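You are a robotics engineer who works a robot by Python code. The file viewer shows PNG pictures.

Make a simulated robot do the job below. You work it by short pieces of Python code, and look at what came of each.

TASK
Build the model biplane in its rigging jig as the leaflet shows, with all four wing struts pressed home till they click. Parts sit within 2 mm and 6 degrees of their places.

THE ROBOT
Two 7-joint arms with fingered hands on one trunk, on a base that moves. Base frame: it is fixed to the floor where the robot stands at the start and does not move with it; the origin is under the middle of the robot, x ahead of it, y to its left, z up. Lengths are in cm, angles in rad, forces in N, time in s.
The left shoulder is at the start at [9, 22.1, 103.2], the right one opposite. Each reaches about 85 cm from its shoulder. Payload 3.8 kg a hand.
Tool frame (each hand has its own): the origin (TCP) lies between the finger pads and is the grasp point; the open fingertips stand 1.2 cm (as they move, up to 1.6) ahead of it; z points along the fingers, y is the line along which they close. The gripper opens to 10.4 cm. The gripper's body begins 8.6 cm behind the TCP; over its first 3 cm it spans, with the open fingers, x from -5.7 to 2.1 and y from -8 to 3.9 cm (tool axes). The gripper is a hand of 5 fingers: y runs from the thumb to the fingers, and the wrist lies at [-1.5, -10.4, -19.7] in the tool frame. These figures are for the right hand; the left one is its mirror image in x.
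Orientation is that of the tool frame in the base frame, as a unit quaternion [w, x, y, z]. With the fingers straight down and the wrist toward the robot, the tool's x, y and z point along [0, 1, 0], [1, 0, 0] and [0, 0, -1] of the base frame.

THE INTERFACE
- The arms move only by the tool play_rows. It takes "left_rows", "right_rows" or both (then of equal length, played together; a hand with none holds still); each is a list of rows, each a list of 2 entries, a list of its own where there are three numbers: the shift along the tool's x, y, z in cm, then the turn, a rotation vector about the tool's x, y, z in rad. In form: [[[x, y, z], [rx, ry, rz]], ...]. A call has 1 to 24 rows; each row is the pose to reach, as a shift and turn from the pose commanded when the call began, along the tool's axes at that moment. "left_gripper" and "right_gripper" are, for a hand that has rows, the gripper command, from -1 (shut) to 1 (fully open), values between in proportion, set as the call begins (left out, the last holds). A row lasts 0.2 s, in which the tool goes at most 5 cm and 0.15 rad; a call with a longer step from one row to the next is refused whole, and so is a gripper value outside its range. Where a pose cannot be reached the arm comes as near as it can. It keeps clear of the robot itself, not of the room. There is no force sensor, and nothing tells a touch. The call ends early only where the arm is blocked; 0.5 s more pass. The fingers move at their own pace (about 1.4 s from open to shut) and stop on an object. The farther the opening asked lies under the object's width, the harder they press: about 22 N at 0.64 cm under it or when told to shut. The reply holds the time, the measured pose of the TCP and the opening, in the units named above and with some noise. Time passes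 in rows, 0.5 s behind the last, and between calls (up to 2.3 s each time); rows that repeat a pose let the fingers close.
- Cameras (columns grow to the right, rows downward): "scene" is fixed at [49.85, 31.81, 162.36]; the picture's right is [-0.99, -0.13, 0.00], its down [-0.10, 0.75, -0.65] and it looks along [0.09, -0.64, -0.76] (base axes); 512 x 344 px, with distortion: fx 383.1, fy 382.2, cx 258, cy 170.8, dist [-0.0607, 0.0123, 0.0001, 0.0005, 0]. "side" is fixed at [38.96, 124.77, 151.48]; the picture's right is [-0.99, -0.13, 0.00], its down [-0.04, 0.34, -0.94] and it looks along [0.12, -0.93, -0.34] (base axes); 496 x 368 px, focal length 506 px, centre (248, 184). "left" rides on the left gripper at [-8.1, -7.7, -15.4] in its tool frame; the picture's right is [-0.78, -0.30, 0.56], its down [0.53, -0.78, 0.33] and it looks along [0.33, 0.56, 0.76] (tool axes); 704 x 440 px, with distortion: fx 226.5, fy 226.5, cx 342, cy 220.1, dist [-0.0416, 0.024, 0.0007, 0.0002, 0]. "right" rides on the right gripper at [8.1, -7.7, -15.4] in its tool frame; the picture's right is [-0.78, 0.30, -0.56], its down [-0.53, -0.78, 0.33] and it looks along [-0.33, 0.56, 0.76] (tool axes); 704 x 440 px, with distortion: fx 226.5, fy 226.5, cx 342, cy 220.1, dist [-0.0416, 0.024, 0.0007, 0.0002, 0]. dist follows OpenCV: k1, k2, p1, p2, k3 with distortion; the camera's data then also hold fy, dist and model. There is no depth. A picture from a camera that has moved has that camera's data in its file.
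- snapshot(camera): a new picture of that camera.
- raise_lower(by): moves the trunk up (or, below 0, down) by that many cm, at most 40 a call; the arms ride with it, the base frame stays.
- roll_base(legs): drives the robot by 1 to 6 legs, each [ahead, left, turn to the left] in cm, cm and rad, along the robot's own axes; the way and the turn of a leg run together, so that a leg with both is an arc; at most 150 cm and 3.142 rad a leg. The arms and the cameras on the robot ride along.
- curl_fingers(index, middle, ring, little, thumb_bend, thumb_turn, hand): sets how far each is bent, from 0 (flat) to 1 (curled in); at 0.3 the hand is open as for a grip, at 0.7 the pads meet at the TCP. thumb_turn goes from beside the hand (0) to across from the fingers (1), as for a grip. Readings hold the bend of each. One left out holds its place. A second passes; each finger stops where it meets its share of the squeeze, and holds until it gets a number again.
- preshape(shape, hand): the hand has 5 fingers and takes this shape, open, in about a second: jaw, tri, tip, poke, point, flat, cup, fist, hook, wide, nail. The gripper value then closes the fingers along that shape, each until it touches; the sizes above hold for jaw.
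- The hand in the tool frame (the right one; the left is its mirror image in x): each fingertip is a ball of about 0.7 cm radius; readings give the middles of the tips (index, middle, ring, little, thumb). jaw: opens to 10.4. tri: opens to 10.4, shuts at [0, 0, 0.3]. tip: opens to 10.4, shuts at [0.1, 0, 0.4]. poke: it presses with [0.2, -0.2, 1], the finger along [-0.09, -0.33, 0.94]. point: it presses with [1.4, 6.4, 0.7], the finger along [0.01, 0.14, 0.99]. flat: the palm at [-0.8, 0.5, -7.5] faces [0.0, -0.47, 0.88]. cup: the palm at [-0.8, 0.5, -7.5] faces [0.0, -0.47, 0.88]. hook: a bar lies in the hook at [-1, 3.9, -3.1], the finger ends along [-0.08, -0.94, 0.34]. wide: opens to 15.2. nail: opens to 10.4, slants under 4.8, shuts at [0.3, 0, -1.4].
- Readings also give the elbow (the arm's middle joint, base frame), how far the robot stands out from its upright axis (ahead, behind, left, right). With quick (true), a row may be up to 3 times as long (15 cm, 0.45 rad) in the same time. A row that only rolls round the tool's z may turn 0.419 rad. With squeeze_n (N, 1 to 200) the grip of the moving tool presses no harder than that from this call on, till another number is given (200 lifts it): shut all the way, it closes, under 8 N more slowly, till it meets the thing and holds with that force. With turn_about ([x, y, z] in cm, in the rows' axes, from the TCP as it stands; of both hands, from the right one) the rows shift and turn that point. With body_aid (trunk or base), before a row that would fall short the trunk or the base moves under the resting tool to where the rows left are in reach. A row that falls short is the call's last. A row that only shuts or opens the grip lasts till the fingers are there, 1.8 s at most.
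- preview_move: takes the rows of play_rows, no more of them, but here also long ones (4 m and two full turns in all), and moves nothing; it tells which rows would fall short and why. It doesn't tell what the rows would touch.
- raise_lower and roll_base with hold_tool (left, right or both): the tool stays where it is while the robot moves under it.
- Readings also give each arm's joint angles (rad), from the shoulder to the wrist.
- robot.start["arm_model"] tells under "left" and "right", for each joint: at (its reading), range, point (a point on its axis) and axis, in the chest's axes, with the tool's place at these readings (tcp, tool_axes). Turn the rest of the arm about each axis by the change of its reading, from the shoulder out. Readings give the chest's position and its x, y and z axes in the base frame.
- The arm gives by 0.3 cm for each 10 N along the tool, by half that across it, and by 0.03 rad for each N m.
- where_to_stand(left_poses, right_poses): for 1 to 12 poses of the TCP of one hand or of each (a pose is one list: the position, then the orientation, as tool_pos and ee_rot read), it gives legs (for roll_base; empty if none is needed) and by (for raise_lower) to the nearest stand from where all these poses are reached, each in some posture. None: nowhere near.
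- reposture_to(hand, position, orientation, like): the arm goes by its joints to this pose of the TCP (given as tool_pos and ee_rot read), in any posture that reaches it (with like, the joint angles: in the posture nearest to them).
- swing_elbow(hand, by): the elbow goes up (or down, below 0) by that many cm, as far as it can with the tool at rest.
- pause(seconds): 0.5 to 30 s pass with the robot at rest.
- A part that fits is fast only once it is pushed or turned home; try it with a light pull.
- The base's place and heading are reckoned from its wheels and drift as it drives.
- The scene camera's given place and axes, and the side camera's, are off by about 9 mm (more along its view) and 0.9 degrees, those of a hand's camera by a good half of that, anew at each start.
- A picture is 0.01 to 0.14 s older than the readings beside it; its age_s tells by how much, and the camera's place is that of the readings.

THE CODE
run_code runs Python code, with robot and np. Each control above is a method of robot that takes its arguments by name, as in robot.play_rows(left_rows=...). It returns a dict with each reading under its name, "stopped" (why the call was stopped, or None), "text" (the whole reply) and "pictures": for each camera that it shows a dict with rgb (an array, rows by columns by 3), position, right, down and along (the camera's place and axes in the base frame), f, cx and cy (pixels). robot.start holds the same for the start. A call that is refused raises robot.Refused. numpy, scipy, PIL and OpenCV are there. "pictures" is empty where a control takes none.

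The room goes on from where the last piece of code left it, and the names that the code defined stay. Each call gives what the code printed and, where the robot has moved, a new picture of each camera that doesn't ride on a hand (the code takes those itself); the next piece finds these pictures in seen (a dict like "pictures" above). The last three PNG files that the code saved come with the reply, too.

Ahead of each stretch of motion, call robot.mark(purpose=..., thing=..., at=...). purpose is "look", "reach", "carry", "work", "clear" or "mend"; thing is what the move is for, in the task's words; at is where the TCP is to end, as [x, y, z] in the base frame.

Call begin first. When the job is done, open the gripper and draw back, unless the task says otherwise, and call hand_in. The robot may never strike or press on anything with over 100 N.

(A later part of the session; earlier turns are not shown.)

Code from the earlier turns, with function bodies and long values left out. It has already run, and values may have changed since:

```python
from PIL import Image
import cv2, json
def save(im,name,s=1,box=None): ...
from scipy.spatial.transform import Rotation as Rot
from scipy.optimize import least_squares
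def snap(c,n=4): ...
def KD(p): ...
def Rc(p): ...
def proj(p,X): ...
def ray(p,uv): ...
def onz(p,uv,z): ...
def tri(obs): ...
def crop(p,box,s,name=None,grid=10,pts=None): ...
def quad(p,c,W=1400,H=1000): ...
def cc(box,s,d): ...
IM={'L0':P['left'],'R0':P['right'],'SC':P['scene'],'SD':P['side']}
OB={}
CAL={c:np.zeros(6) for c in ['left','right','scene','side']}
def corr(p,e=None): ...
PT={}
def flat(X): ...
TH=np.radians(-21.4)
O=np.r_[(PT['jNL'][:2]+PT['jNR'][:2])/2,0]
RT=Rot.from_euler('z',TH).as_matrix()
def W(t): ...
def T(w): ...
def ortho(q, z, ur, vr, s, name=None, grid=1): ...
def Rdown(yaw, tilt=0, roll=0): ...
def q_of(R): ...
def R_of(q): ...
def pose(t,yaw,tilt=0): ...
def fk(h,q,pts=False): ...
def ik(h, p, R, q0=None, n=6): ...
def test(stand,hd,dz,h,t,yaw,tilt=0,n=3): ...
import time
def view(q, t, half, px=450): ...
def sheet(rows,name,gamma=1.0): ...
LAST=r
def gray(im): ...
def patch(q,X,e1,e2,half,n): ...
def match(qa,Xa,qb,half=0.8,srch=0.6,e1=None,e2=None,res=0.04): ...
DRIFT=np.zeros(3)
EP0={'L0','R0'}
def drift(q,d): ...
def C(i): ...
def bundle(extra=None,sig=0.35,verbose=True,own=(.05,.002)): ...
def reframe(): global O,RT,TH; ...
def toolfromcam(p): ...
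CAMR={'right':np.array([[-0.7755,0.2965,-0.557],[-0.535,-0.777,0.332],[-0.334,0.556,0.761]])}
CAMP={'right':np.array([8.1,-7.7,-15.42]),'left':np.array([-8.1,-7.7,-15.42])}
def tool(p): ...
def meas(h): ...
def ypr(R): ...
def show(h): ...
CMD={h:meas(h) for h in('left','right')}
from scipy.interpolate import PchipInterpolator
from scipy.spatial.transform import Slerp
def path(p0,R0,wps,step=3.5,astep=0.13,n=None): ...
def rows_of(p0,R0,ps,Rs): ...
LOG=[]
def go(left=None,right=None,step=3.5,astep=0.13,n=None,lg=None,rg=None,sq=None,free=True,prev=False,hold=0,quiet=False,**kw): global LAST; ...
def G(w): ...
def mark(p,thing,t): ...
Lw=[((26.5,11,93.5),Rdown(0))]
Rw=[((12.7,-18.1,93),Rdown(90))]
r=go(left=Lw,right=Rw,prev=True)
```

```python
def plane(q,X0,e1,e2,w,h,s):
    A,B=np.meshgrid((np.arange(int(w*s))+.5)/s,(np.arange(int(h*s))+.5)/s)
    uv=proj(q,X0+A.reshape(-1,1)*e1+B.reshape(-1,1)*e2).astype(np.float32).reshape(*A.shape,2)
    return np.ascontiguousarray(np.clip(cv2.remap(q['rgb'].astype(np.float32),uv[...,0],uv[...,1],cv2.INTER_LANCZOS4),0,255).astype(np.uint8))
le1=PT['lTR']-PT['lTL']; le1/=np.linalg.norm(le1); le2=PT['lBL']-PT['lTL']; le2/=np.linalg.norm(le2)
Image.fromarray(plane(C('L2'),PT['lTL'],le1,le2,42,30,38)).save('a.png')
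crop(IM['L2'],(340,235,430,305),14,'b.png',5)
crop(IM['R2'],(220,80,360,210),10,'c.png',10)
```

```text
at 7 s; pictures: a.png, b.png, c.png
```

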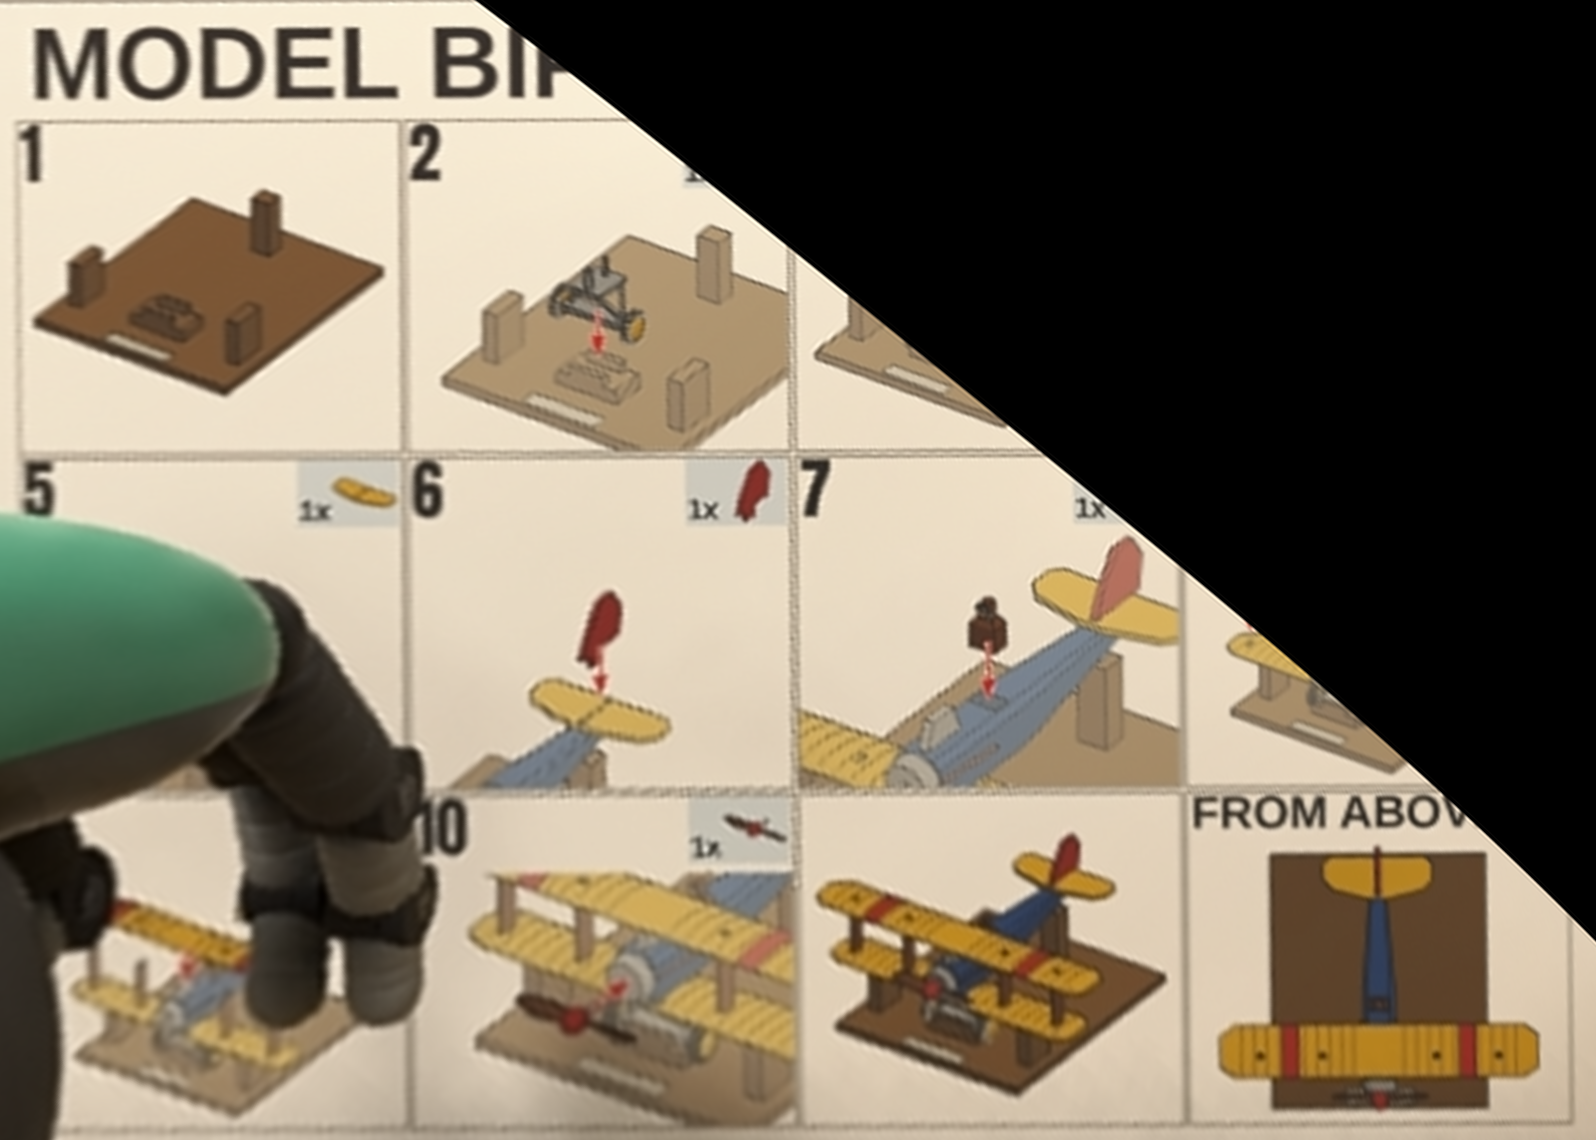

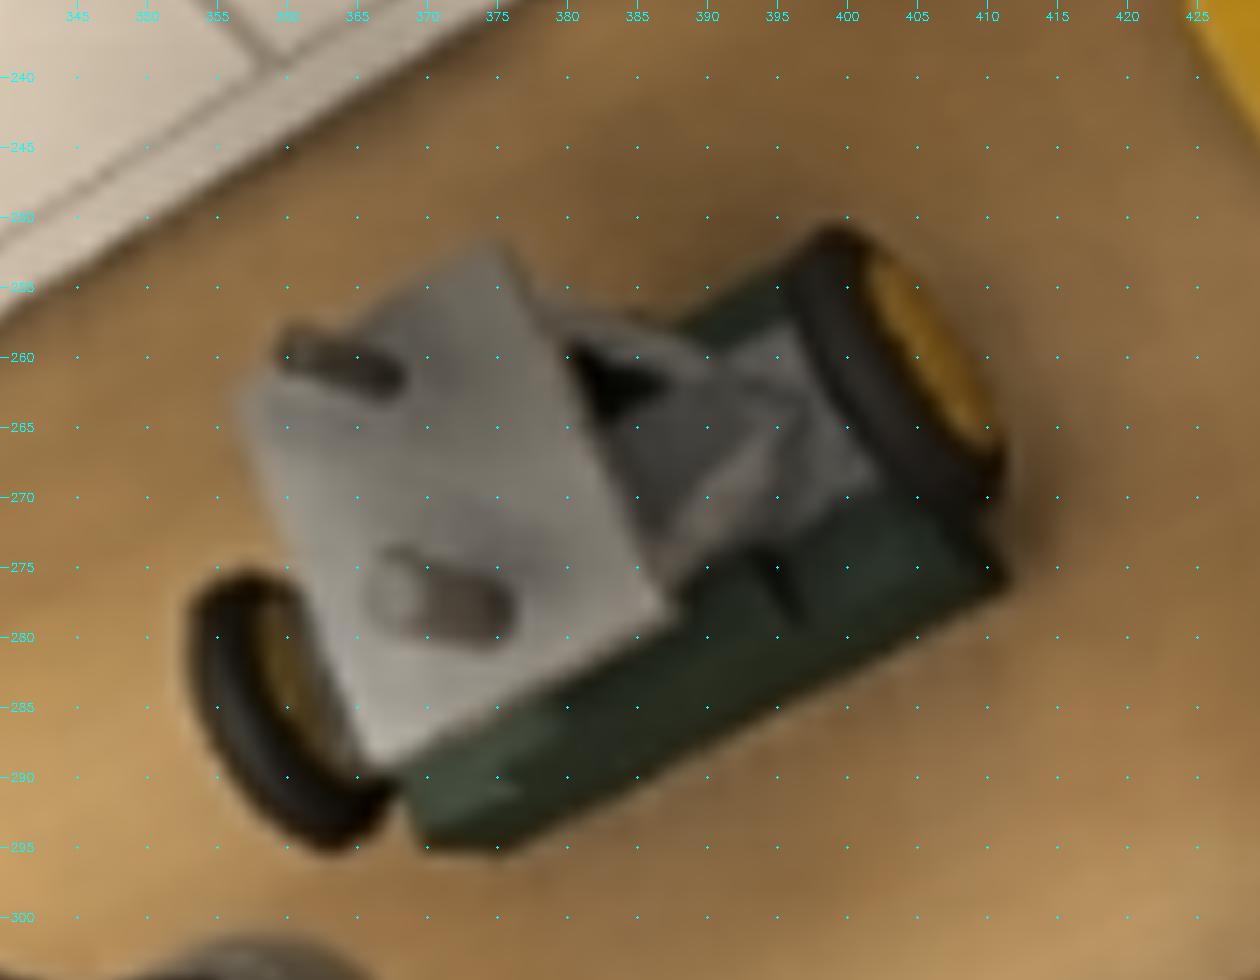

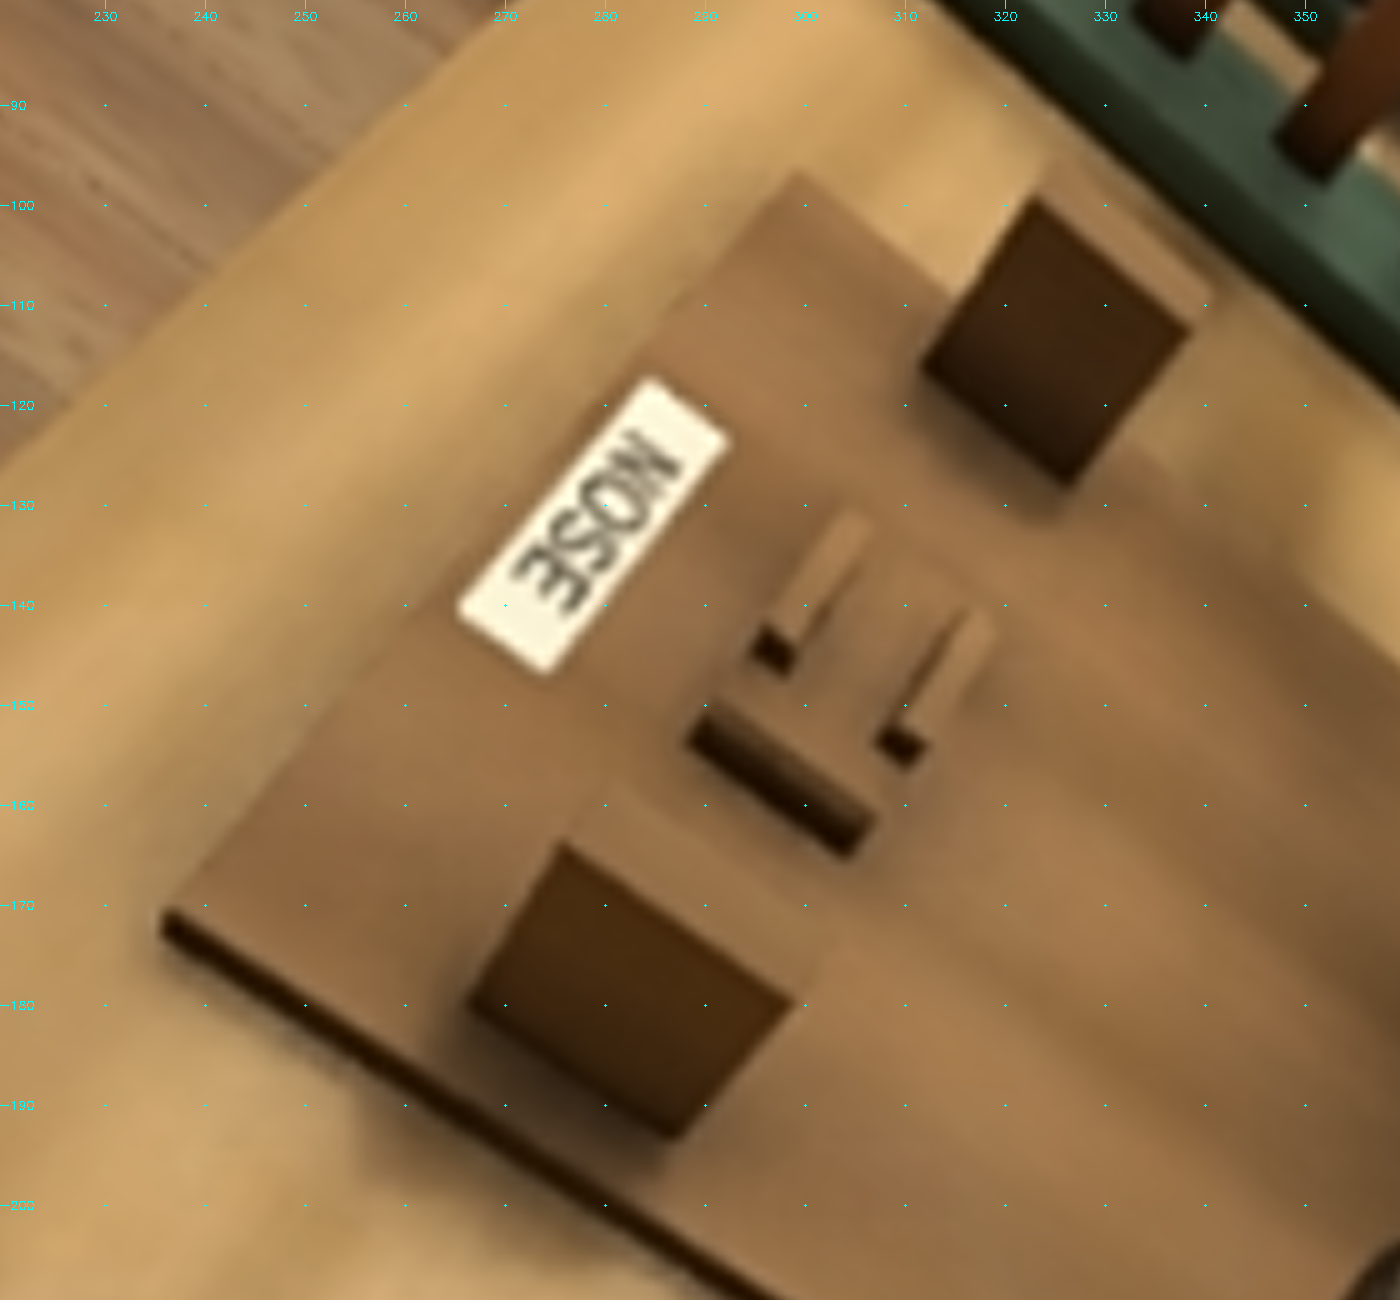

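```python
OB['L2']=cc((0,0),2,dict(lTL=(204,219),lBR=(1298,134),jFL=(836,619),jFR=(1266,427)))
OB['R2']=cc((0,0),2,dict(h1=(415,480),h2=(517,533),h3=(669,610),c1=(607,550),c2=(594,582),u1=(341,659),u2=(468,705),u3=(650,770),u4=(729,798),lTL=(1218,279),lBR=(823,699),jFR=(748,514)))
OB['R2'].update(cc((220,80),10,dict(jNL=(797,171),jNR=(165,910),nNL=(650,376),nFL=(731,440),nFR=(544,676),nNR=(456,607))))
s=bundle(flat,verbose=False)
# refine dark holes by centroid
def blob(q,X,rad=0.55,n=41,lin=False):
    a,ok=patch(q,X,RT[:,0],RT[:,1],rad,n)
    if not ok: return None
    g=a[...,:2].mean(2); bg=np.median(np.r_[g[0],g[-1],g[:,0],g[:,-1]])
    w=np.clip(bg*0.88-g,0,None)
    if w.sum()<50: return None
    t=np.linspace(-rad,rad,n); return proj(q,X+(w.sum(0)@t)/w.sum()*RT[:,0]+(w.sum(1)@t)/w.sum()*RT[:,1])[0]
for i in OB:
    for k in OB[i]:
        if k[0] in 'hcu' and len(k)==2:
            b=blob(C(i),PT[k],0.7)
            if b is not None and np.linalg.norm(b-OB[i][k])<1.2: OB[i][k]=b
# leaflet features
le1=PT['lTR']-PT['lTL']; le1/=np.linalg.norm(le1); le2=PT['lBL']-PT['lTL']; le2-=le1*(le1@le2); le2/=np.linalg.norm(le2)
LF={}
for j,(x,y) in enumerate([(70,70),(300,70),(425,150),(210,290),(575,370),(425,490),(815,490),(600,640),(1100,590),(985,650),(1060,870),(880,920),(1030,980),(1378,890),(1290,1050),(1470,1050),(1250,815),(1400,815),(580,1015),(440,825),(740,840),(740,495),(35,160),(270,1050),(160,1000),(980,280),(1380,300),(1210,150),(815,150),(1210,490),(1400,660)]):
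    LF['f%d'%j]=PT['lTL']+le1*x/38+le2*y/38
def automatch(ids,feats,half=1.3,e1=None,e2=None,thr=0.88,srch=0.8,res=0.05):
    for k,X in feats.items():
        X=PT.get(k,X)
        # reference: an image that has it, else the sharpest view agreeing with others
        have=[i for i in OB if k in OB[i]]
        cand=sorted(ids,key=lambda i:np.linalg.norm(C(i)['position']-X)/C(i)['f'])
        if have:
            ref=min(have,key=lambda i:np.linalg.norm(C(i)['position']-X)/C(i)['f'])
            n=np.cross(e1 if e1 is not None else RT[:,0],e2 if e2 is not None else RT[:,1]); d=ray(C(ref),OB[ref][k])[0]; p0=C(ref)['position']
            Xr=p0+d*((X-p0)@n)/(d@n)
            for i in ids:
                if i in have: continue
                uv,sc=match(C(ref),Xr,C(i),half,srch,e1,e2,res)
                if sc>thr: OB.setdefault(i,{})[k]=uv
        else:
            for ref in cand:
                got={}
                for i in ids:
                    if i==ref: continue
                    uv,sc=match(C(ref),X,C(i),half,srch,e1,e2,res)
                    if sc>thr: got[i]=uv
                if len(got)>=2:
                    OB[ref][k]=proj(C(ref),X)[0]
                    for i in got: OB[i][k]=got[i]
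                    PT[k]=X; break
automatch(list(OB),LF,e1=le1,e2=le2,thr=0.85)
automatch([i for i in OB if i!='SD'],{'n0':W((1.15,1.3,82.78)),'n1':W((1.15,-1.3,82.78))},half=1.2,thr=0.85)
def flat(X):
    r=[]
    for g in [['jNL','jNR','jFL','jFR','nFL','nFR','nNR','nNL','n0','n1'],['s1','s2','s3','s4'],['lBL','lBR'],['lTL','lTR']]:
        z=np.array([X[k][2] for k in g if k in X]); r+=list((z-z.mean())/0.02)
    A=np.array([X[k] for k in X if k[0]=='f' and k[1:].isdigit()]); A=A-A.mean(0); n=np.linalg.svd(A,full_matrices=False)[2][2]; n=n*np.sign(n[2])
    return r+list(A@n/0.02)
t0=time.time(); s=bundle(flat,sig=0.25,own=(0.08,0.003)); reframe(); print(time.time()-t0)
for k,v in PT.items():
    if k[0]!='f': print(k,T(v))
```

```text
L0 n 29 rms 0.22 {} [-0.012  0.013  0.031  0.001  0.     0.001]
R0 n 50 rms 0.20 {'lBR': [-0.6, 0.9]} [ 0.004  0.013 -0.003 -0.003 -0.001 -0.   ]
SC n 53 rms 0.14 {} 
SD n 27 rms 0.16 {} 
L1 n 50 rms 0.23 {'jFR': [-1.0, -0.0], 'lTL': [0.0, 1.3]} [ 0.06   0.013 -0.007 -0.001 -0.001 -0.   ]
R1 n 16 rms 0.25 {'lBR': [-0.8, 0.9]} [ 0.025 -0.036 -0.044  0.002  0.008 -0.003]
L2 n 27 rms 0.15 {} [-0.042 -0.047 -0.007 -0.     0.    -0.001]
R2 n 35 rms 0.30 {'jFR': [0.2, 1.8]} [-0.03  -0.006  0.054  0.001 -0.003  0.001]
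{'left': array([ 0.046, -0.256,  0.459, -0.002, -0.002, -0.002]), 'right': array([-0.018, -0.44 ,  0.141, -0.001,  0.004, -0.007]), 'scene': array([ 0.452, -0.8  ,  0.627,  0.007,  0.002,  0.018]), 'side': array([ 0.289,  0.039, -0.163,  0.002, -0.005,  0.001])} [0.005 0.535 0.006]
frame -21.32848830089355 [ 48.207 -22.98    0.   ]
8.347098588943481
c1 [ 12.665 -17.047  84.051]
c2 [ 12.677 -19.05   84.041]
h2 [  7.706 -18.548  84.011]
h3 [ 17.657 -18.531  84.091]
h4 [ 23.185 -18.541  84.056]
jFL [22.475  9.424 82.965]
jFR [22.359 -9.394 82.973]
jNL [ 0.054  9.388 82.948]
jNR [ 0.111 -9.418 82.935]
lBL [33.111 23.153 82.776]
lBR [ 32.666 -18.807  82.787]
lTL [ 47.885  22.962 108.811]
lTR [ 47.585 -18.811 108.817]
nFL [ 1.839  3.074 82.983]
nFR [ 1.828 -2.976 82.978]
nNL [ 0.457  3.05  82.98 ]
nNR [ 0.489 -3.004 82.986]
s1 [ 0.051 19.03  88.653]
s2 [ 3.52  18.958 88.64 ]
s3 [ 7.005 19.021 88.648]
s4 [10.5   19.017 88.646]
spin [27.865 25.007 85.561]
tNL [-4.908 30.931 82.216]
u1 [  4.    -26.221  83.944]
u2 [  9.484 -26.219  83.985]
h1 [  2.216 -18.542  83.99 ]
u3 [ 19.452 -26.21   84.039]
u4 [ 24.937 -26.216  84.081]
n0 [ 1.126  1.195 82.978]
n1 [ 1.122 -1.398 82.98 ]
at 7 s; pictures: none, as the robot has not moved
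```

```python
def flat2(X):
    r=flat(X)
    for a,b,d in [('h1','h4',21),('u1','u4',21),('s1','s4',10.5)]: r.append((np.linalg.norm(X[a]-X[b])-d)/0.03)
    for g in [['h1','h2','h3','h4'],['u1','u2','u3','u4']]:
        z=np.array([X[k][2] for k in g if k in X]); r+=list((z-z.mean())/0.03)
    return r
for i in OB:
    for k in('jFR','lBR','lTL'):
        if i in('R2','L1','R1') and k in OB[i]: del OB[i][k]
s=bundle(flat2,sig=0.25,own=(0.05,0.003)); reframe(); print(T(PT['n0']),T(PT['h2']))
IM['L2']['tips']=np.array(LAST['left_fingertips']);IM['R2']['tips']=np.array(LAST['right_fingertips'])
def circles(q,Xs,r):
    pts=[]
    for X in Xs:
        d=X-q['position']; d=d/np.linalg.norm(d); a=np.cross(d,[0,0,1.]);a/=np.linalg.norm(a);b=np.cross(d,a)
        t=np.linspace(0,2*np.pi,24,endpoint=False); pts+=list(proj(q,X+r*(np.outer(np.cos(t),a)+np.outer(np.sin(t),b))))
    return pts
def tipsW(p): 
    a,R=tool(p); return a+p['tips']@R.T
def br(p,g=0.6):
    q=dict(p); q['rgb']=255*(np.clip(p['rgb'],0,255)/255)**g; return q
crop(br(IM['L2']),(280,190,400,340),8,'a.png',10,circles(C('L2'),tipsW(IM['L2'])[[0,1,4]],0.7))
crop(br(IM['R2']),(300,190,420,350),8,'b.png',10,circles(C('R2'),tipsW(IM['R2'])[[0,1,2,4]],0.7))
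crop(br(IM['R2']),(420,110,520,190),10,'c.png',10,circles(C('R2'),tipsW(IM['L2'])[[0,1,4]],0.7))
```

```text
L0 n 29 rms 0.20 {} [-0.011  0.01   0.006  0.001  0.001 -0.   ]
R0 n 50 rms 0.20 {} [ 0.01   0.002  0.001 -0.002 -0.001 -0.001]
SC n 53 rms 0.15 {} 
SD n 27 rms 0.16 {} 
L1 n 47 rms 0.15 {} [ 0.044  0.    -0.015 -0.001 -0.002 -0.   ]
R1 n 14 rms 0.12 {} [ 0.011 -0.017 -0.036  0.001  0.007 -0.003]
L2 n 27 rms 0.13 {} [-0.028 -0.02   0.016 -0.     0.    -0.001]
R2 n 32 rms 0.17 {} [-0.022  0.003  0.038  0.001 -0.002  0.001]
{'left': array([ 0.088, -0.299,  0.488, -0.   , -0.002, -0.003]), 'right': array([-0.037, -0.436,  0.158, -0.   ,  0.005, -0.007]), 'scene': array([ 0.421, -0.891,  0.645,  0.008,  0.002,  0.019]), 'side': array([ 0.299, -0.066, -0.203,  0.003, -0.005,  0.003])} [-0.012  0.506  0.007]
frame -21.277966374324595 [ 48.178 -23.013   0.   ]
[ 1.117  1.197 82.945] [  7.682 -18.551  83.981]
at 7 s; pictures: a.png, b.png, c.png
```

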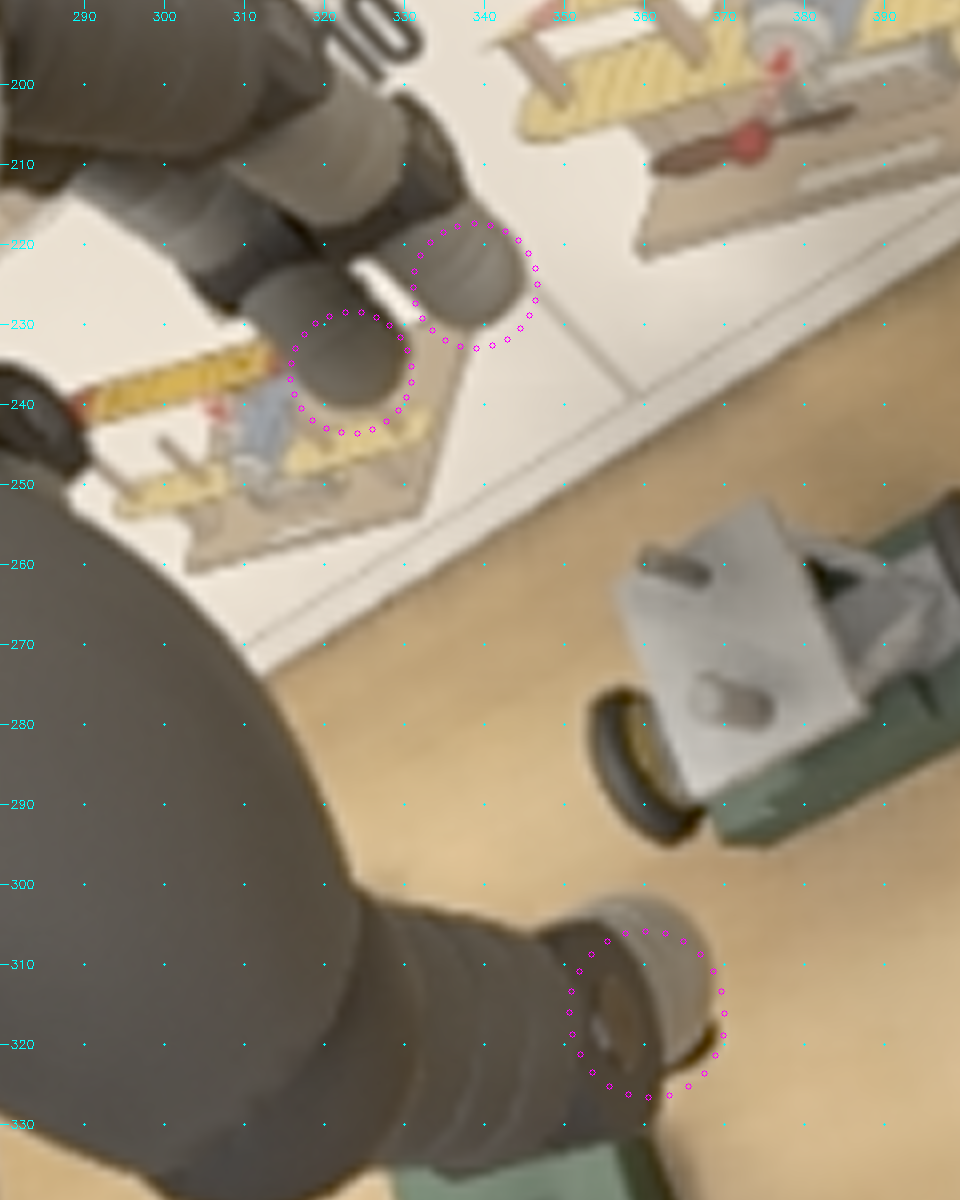

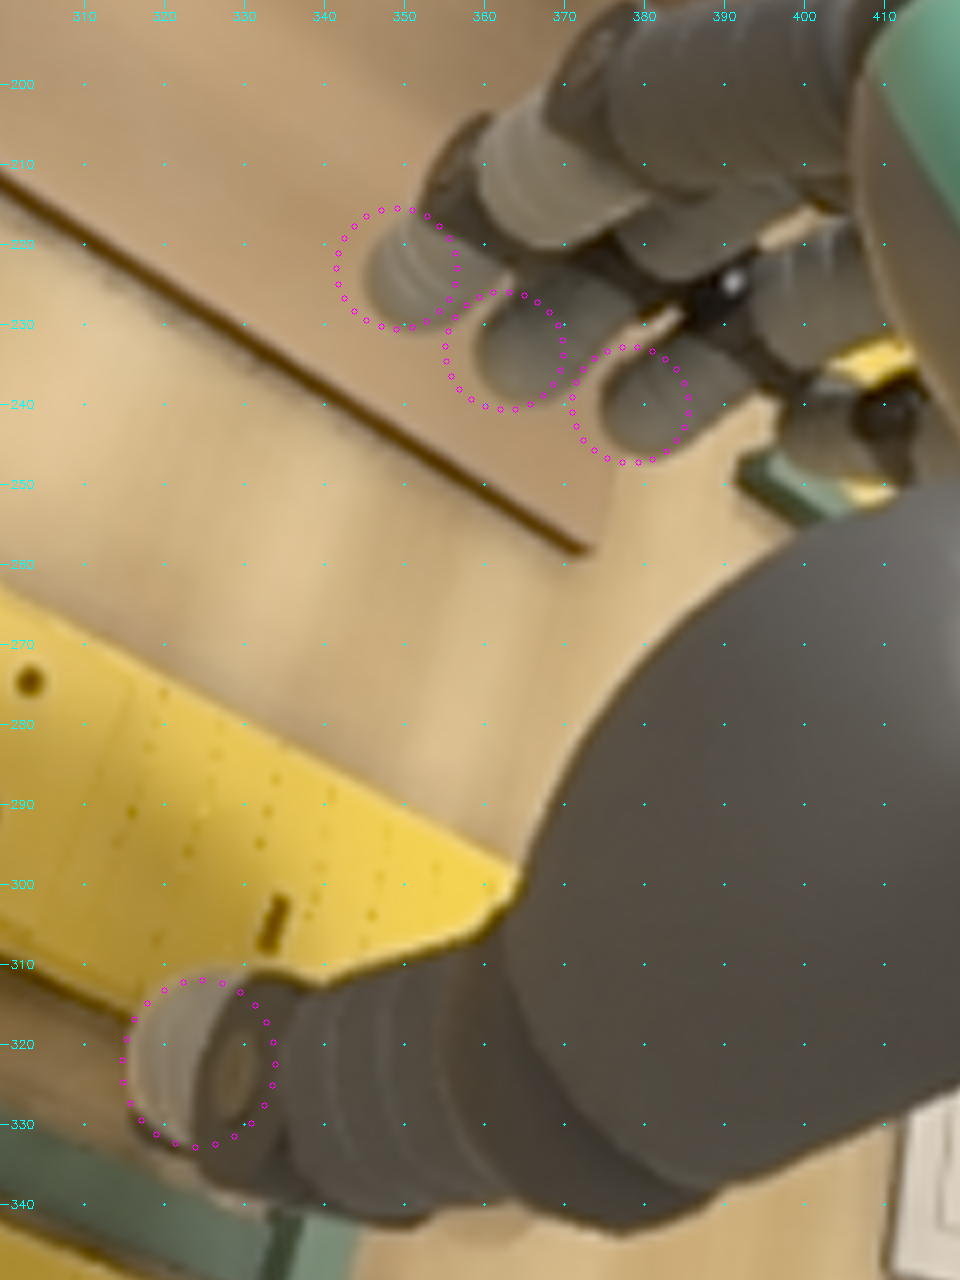

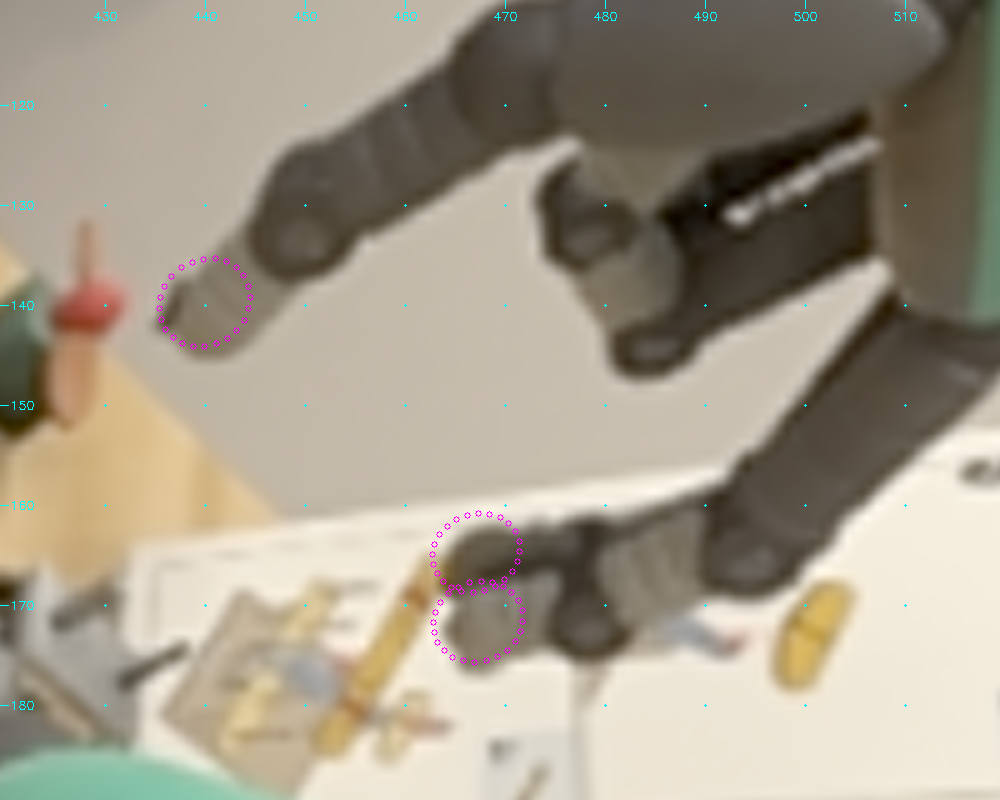

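```python
FIX=[]  # (image, world point, pixel, sigma)
def addfix(i,X,d,sg):
    for x,uv in zip(X,d.values()): FIX.append((i,np.array(x),uv,sg))
addfix('L2',tipsW(IM['L2'])[[0,1,4]],cc((280,190),8,dict(a=(470,275),b=(354,352),c=(640,980))),0.7)
addfix('R2',tipsW(IM['R2'])[[0,1,2,4]],cc((300,190),8,dict(a=(415,280),b=(525,351),c=(650,408),d=(201,1060))),0.7)
addfix('R2',tipsW(IM['L2'])[[0,4]],cc((420,110),10,dict(a=(484,628),b=(208,308))),0.5)
def bundle(extra=None,sig=0.25,verbose=True,own=(.05,.003),nfev=25):
    cnt={}
    for o in OB.values():
        for k in o: cnt[k]=cnt.get(k,0)+1
    names=sorted(k for k in cnt if cnt[k]>=2)
    cams=list(CAL); hand=[i for i in OB if IM[i]['cam'] in('left','right')]
    X0=[PT[n] if n in PT else tri([(C(i),OB[i][n]) for i in OB if n in OB[i]])[0] for n in names]
    idx={n:i for i,n in enumerate(names)}
    def un(x):
        return {c:x[6*i:6*i+6] for i,c in enumerate(cams)},{h:x[27+6*i:33+6*i] for i,h in enumerate(hand)},x[27+6*len(hand):].reshape(-1,3),x[24:27]
    pre={i:([k for k in o if k in idx]) for i,o in OB.items()}
    pre={i:(ks,[idx[k] for k in ks],np.array([OB[i][k] for k in ks])) for i,ks in pre.items() if ks}
    cache={}
    def getq(i,e,D):
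        key=(e.tobytes(),D.tobytes() if i in EP0 else 0)
        c=cache.setdefault(i,{})
        if key not in c:
            if len(c)>60: c.clear()
            q=corr(IM[i],e); c[key]=drift(q,D) if i in EP0 else q
        return c[key]
    def f(x,rep=False):
        Cc,H,X,D=un(x); r=[]
        for i,(ks,ii,uv) in pre.items():
            q=getq(i,Cc[IM[i]['cam']]+(H[i] if i in H else 0),D)
            d=proj(q,X[ii])-uv
            if rep: print(i,'n',len(ks),'rms %.2f'%np.sqrt((d**2).mean()),{k:np.round(v,1).tolist() for k,v in zip(ks,d) if abs(v).max()>0.9},H.get(i,''))
            r.append(d.ravel()/sig)
        for i,Xf,uv,sg in FIX:
            d=proj(getq(i,Cc[IM[i]['cam']],D),Xf)[0]-uv
            if rep: print('  fix',i,d.round(1),end='')
            r.append(d/sg)
        for c in cams:
            s=1 if c in('scene','side') else 0.55
            r.append(Cc[c]/(s*np.array([.5,.5,.7,.009,.009,.009])))
        r.append(D/np.array([.4,.4,.006]))
        for h in hand: r.append(H[h]/np.array([own[0]]*3+[own[1]]*3))
        if extra: r.append(np.array(extra({n:X[idx[n]] for n in names})))
        return np.concatenate(r)
    x0=np.r_[np.concatenate([CAL[c] for c in cams]),DRIFT,np.concatenate([IM[h].get('own',np.zeros(6)) for h in hand]),np.ravel(X0)]
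    s=least_squares(f,x0,loss='soft_l1',f_scale=2,x_scale='jac',max_nfev=nfev)
    Cc,H,X,D=un(s.x); CAL.update(Cc); PT.update({n:X[idx[n]] for n in names}); DRIFT[:]=D
    for h in hand: IM[h]['own']=H[h]
    if verbose: f(s.x,True); print(); print({k:CAL[k] for k in('left','right')},DRIFT)
    return s
s=bundle(flat2); reframe(); print(T(PT['n0']),T(PT['h2']))
VW={}
def views(ids,t,half,px,name,gamma=0.7,pts=None,cols=None):
    vs=[]
    for i in ids:
        v=view(C(i),t,half,px); o=(255*(v['rgb']/255.)**gamma).astype(np.uint8)
        if pts is not None:
            for seg in pts:
                uv=proj(v,W(np.atleast_2d(seg)))
                if len(uv)==1: cv2.circle(o,tuple(int(round(a*16)) for a in uv[0]),40,(255,0,255),1,cv2.LINE_AA,4)
                else: cv2.polylines(o,[np.round(uv*16).astype(np.int32)],False,(255,0,255),1,cv2.LINE_AA,4)
        cv2.putText(o,i,(4,14),0,0.5,(0,255,255),1); v['rgb']=o; vs.append(v)
    cols=cols or len(vs)
    while len(vs)%cols: vs.append({'rgb':np.zeros((px,px,3),np.uint8)})
    sheet([vs[j:j+cols] for j in range(0,len(vs),cols)],name); VW[name]=(ids,vs,px,cols)
def pk(name,x,y):
    ids,vs,px,cols=VW[name]; j=int(y//px)*cols+int(x//px)
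    return vs[j],np.array([x%px-.5,y%px-.5]),ids[j]
def tr(name,*xy):
    X,res=tri([pk(name,*p)[:2] for p in xy]); return T(X),np.abs(res).max()
def at(name,xy,z):
    v,uv,_=pk(name,*xy); return T(onz(v,uv,z))[0]
views(['L2','L1','L0','R0','SC','R2'],(27.7,11,85.5),4.2,500,'a.png',cols=3)
views(['R2','L1','L0','R0','SC1','SD'],(5.3,0,84),3.6,500,'b.png',cols=3)
```

```text
L0 n 29 rms 0.20 {} [-0.025  0.007  0.02   0.     0.001  0.   ]
R0 n 50 rms 0.20 {} [ 0.017  0.021 -0.004 -0.002 -0.001 -0.   ]
SC n 53 rms 0.15 {} 
SD n 27 rms 0.16 {} 
L1 n 47 rms 0.15 {} [ 0.066 -0.023 -0.002 -0.002 -0.002  0.   ]
R1 n 14 rms 0.13 {} [ 0.023  0.004 -0.045  0.002  0.005 -0.003]
L2 n 27 rms 0.13 {} [-0.022 -0.03   0.017 -0.001  0.    -0.001]
R2 n 32 rms 0.17 {} [-0.009 -0.042  0.068  0.001 -0.002  0.001]
  fix L2 [ 0.3 -0.8]  fix L2 [-0.6  0.4]  fix L2 [0.1 1.1]  fix R2 [-0.9 -0.9]  fix R2 [-1.3  0.4]  fix R2 [-1.3  0. ]  fix R2 [1.4 0.3]  fix R2 [ 0.2 -0.1]  fix R2 [0.5 0.1]
{'left': array([ 0.107, -0.158,  0.417,  0.001, -0.001, -0.002]), 'right': array([-0.128, -0.437,  0.111, -0.001,  0.005, -0.006])} [-0.038  0.453  0.006]
frame -21.170036952485457 [ 48.049 -22.967   0.   ]
[ 1.119  1.195 82.951] [  7.677 -18.544  83.985]
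at 7 s; pictures: a.png, b.png
```

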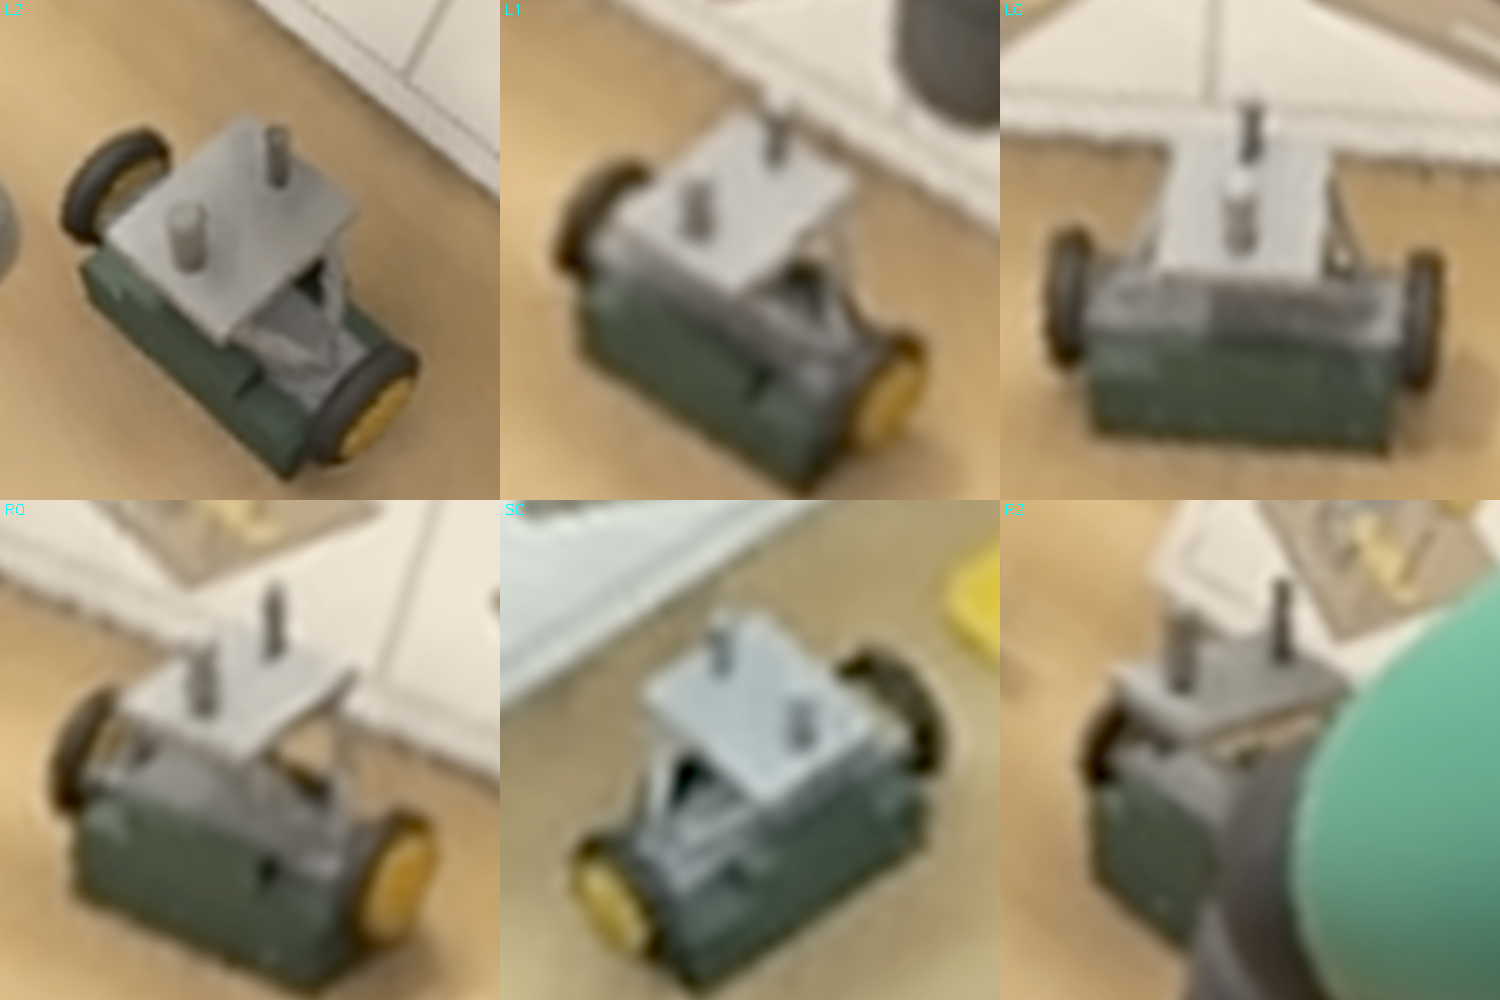

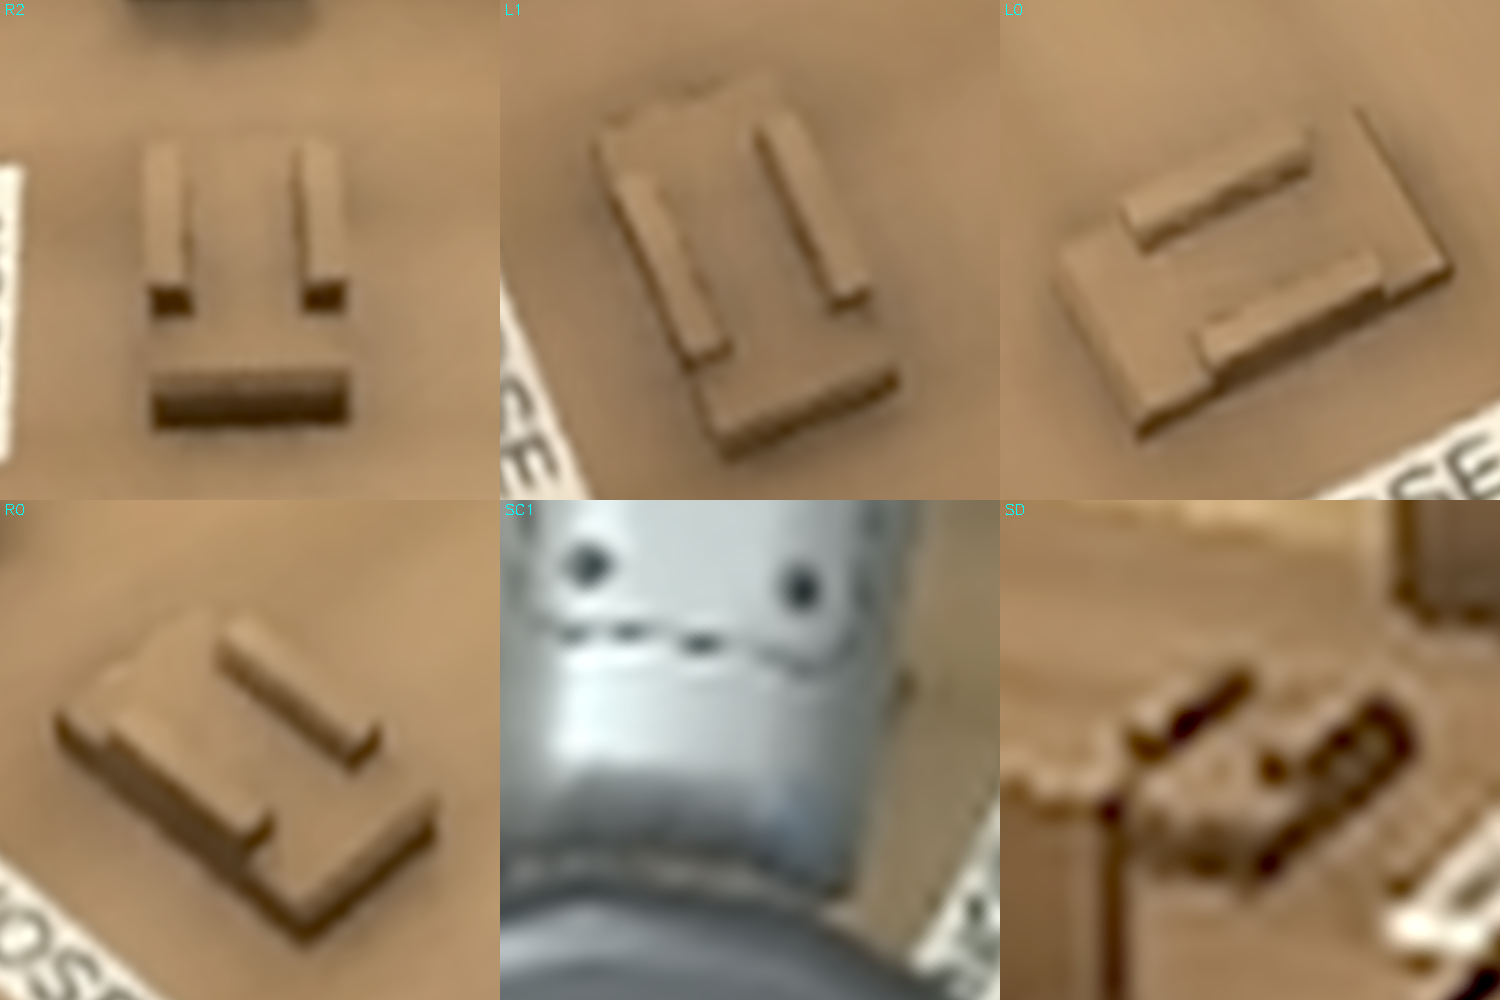

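```python
A='a.png';B='b.png'
for k,v in dict(NL=[(105,236),(617,216),(1158,268),(120,712),(762,802)],NR=[(226,332),(732,288),(1320,277),(238,756),(880,733)],FR=[(360,207),(857,181),(1335,150),(357,668),(752,607)],FL=[(248,113),(743,108),(1175,137),(642,690)],
 pf=[(191,258),(699,228),(1240,240),(205,706),(802,736),(1181,684)],pr=[(277,176),(775,158),(1250,155),(273,652),(722,668),(1283,657)],pft=[(186,212),(1180,615),(1241,178)],prt=[(277,130),(1283,581),(275,587),(1253,100)],hub=[(380,418),(892,400),(398,885)],spr=[(308,405),(325,875),(1395,325)],gb=[(289,482),(805,495),(1390,458),(315,998)],gbl=[(1091,436),(72,895),(578,350),(697,995)]).items(): print(k,tr(A,*v))
for k,v in dict(nrn=[(150,318),(693,373),(1385,303),(250,858)],nrf=[(192,317),(733,354),(273,835)],nrt=[(149,286),(686,357),(1383,283),(245,830)],frn=[(303,312),(837,314),(1311,170),(355,774)],frf=[(345,311),(872,296),(381,750)],bnr=[(153,430),(729,463),(1453,272),(306,946)],bfr=[(350,425),(902,385),(437,835)],bnl=[(1139,441),(58,742)],frl=[(1143,253),(220,665)],nrl=[(1215,385),(106,745)]).items(): print(k,tr(B,*v))
```

```text
NL (array([25.846, 12.304, 86.876]), np.float64(6.4))
NR (array([25.841,  9.794, 86.908]), np.float64(6.2))
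FR (array([28.986,  9.744, 86.93 ]), np.float64(9.5))
FL (array([28.979, 12.31 , 86.928]), np.float64(5.6))
pf (array([26.391, 10.997, 87.105]), np.float64(3.1))
pr (array([28.388, 11.047, 87.077]), np.float64(2.9))
pft (array([26.431, 11.053, 88.389]), np.float64(5.6))
prt (array([28.367, 11.029, 88.411]), np.float64(3.2))
hub (array([27.392,  7.69 , 84.344]), np.float64(2.8))
spr (array([26.574,  8.532, 84.827]), np.float64(11.2))
gb (array([26.041,  8.434, 82.432]), np.float64(5.3))
gbl (array([26.058, 13.582, 82.386]), np.float64(5.0))
nrn (array([ 3.827, -1.355, 84.005]), np.float64(10.8))
nrf (array([ 4.453, -1.339, 84.033]), np.float64(1.8))
nrt (array([ 3.822, -1.307, 84.644]), np.float64(5.2))
frn (array([ 6.012, -1.377, 84.065]), np.float64(3.8))
frf (array([ 6.608, -1.342, 84.059]), np.float64(2.1))
bnr (array([ 3.873, -2.6  , 83.143]), np.float64(2.6))
bfr (array([ 6.65 , -2.468, 82.975]), np.float64(3.4))
bnl (array([ 3.839,  2.616, 83.058]), np.float64(3.4))
frl (array([ 6.003,  1.378, 84.08 ]), np.float64(2.7))
nrl (array([ 3.732,  1.424, 84.182]), np.float64(4.3))
at 7 s; pictures: none, as the robot has not moved
```

```python
def S(name,h,n=6):
    IM[name]=snap(h,n)
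    if h in('left','right'): IM[name]['tips']=np.array(LAST[h+'_fingertips']); IM[name]['w']=LAST[h+'_grip_width']
    return IM[name]
views(['R2','L1','L0','R0'],(5.3,-7.8,85.5),4,370,'b.png')
mark('reach','undercarriage',(27.4,11.03,87.25))
go(left=[((27.4,11.03,90.5),Rdown(0)),((27.4,11.03,87.25),Rdown(0))],step=1.5,lg=G(4.8))
print(LAST['left_fingertips'])
S('L3','left');S('R3','right')
tp=[[t] for t in T(tipsW(IM['L3']))[[0,1,4]]]
print(tp)
views(['L3','R3'],(27.4,11,86.5),5,700,'a.png',pts=tp)
```

```text
left T [27.65  11.314 87.074] ypr [0.17  0.134 0.011] err [ 0.25   0.284 -0.176] [0.011 0.134 0.17 ] w 4.77 q [1.78, 0.543, -1.354, 1.403, 0.988, -1.307, 0.878]
[[-0.94, 3.16, 0.4], [0.96, 3.07, 0.42], [2.55, -0.68, -5.51], [3.59, -0.88, -6.23], [0.03, -3.16, 0.31]]
[[array([30.812, 10.383, 86.666])], [array([30.716, 12.283, 86.647])], [array([24.489, 11.334, 86.771])]]
at 8 s; pictures: scene, side, b.png, a.png
```

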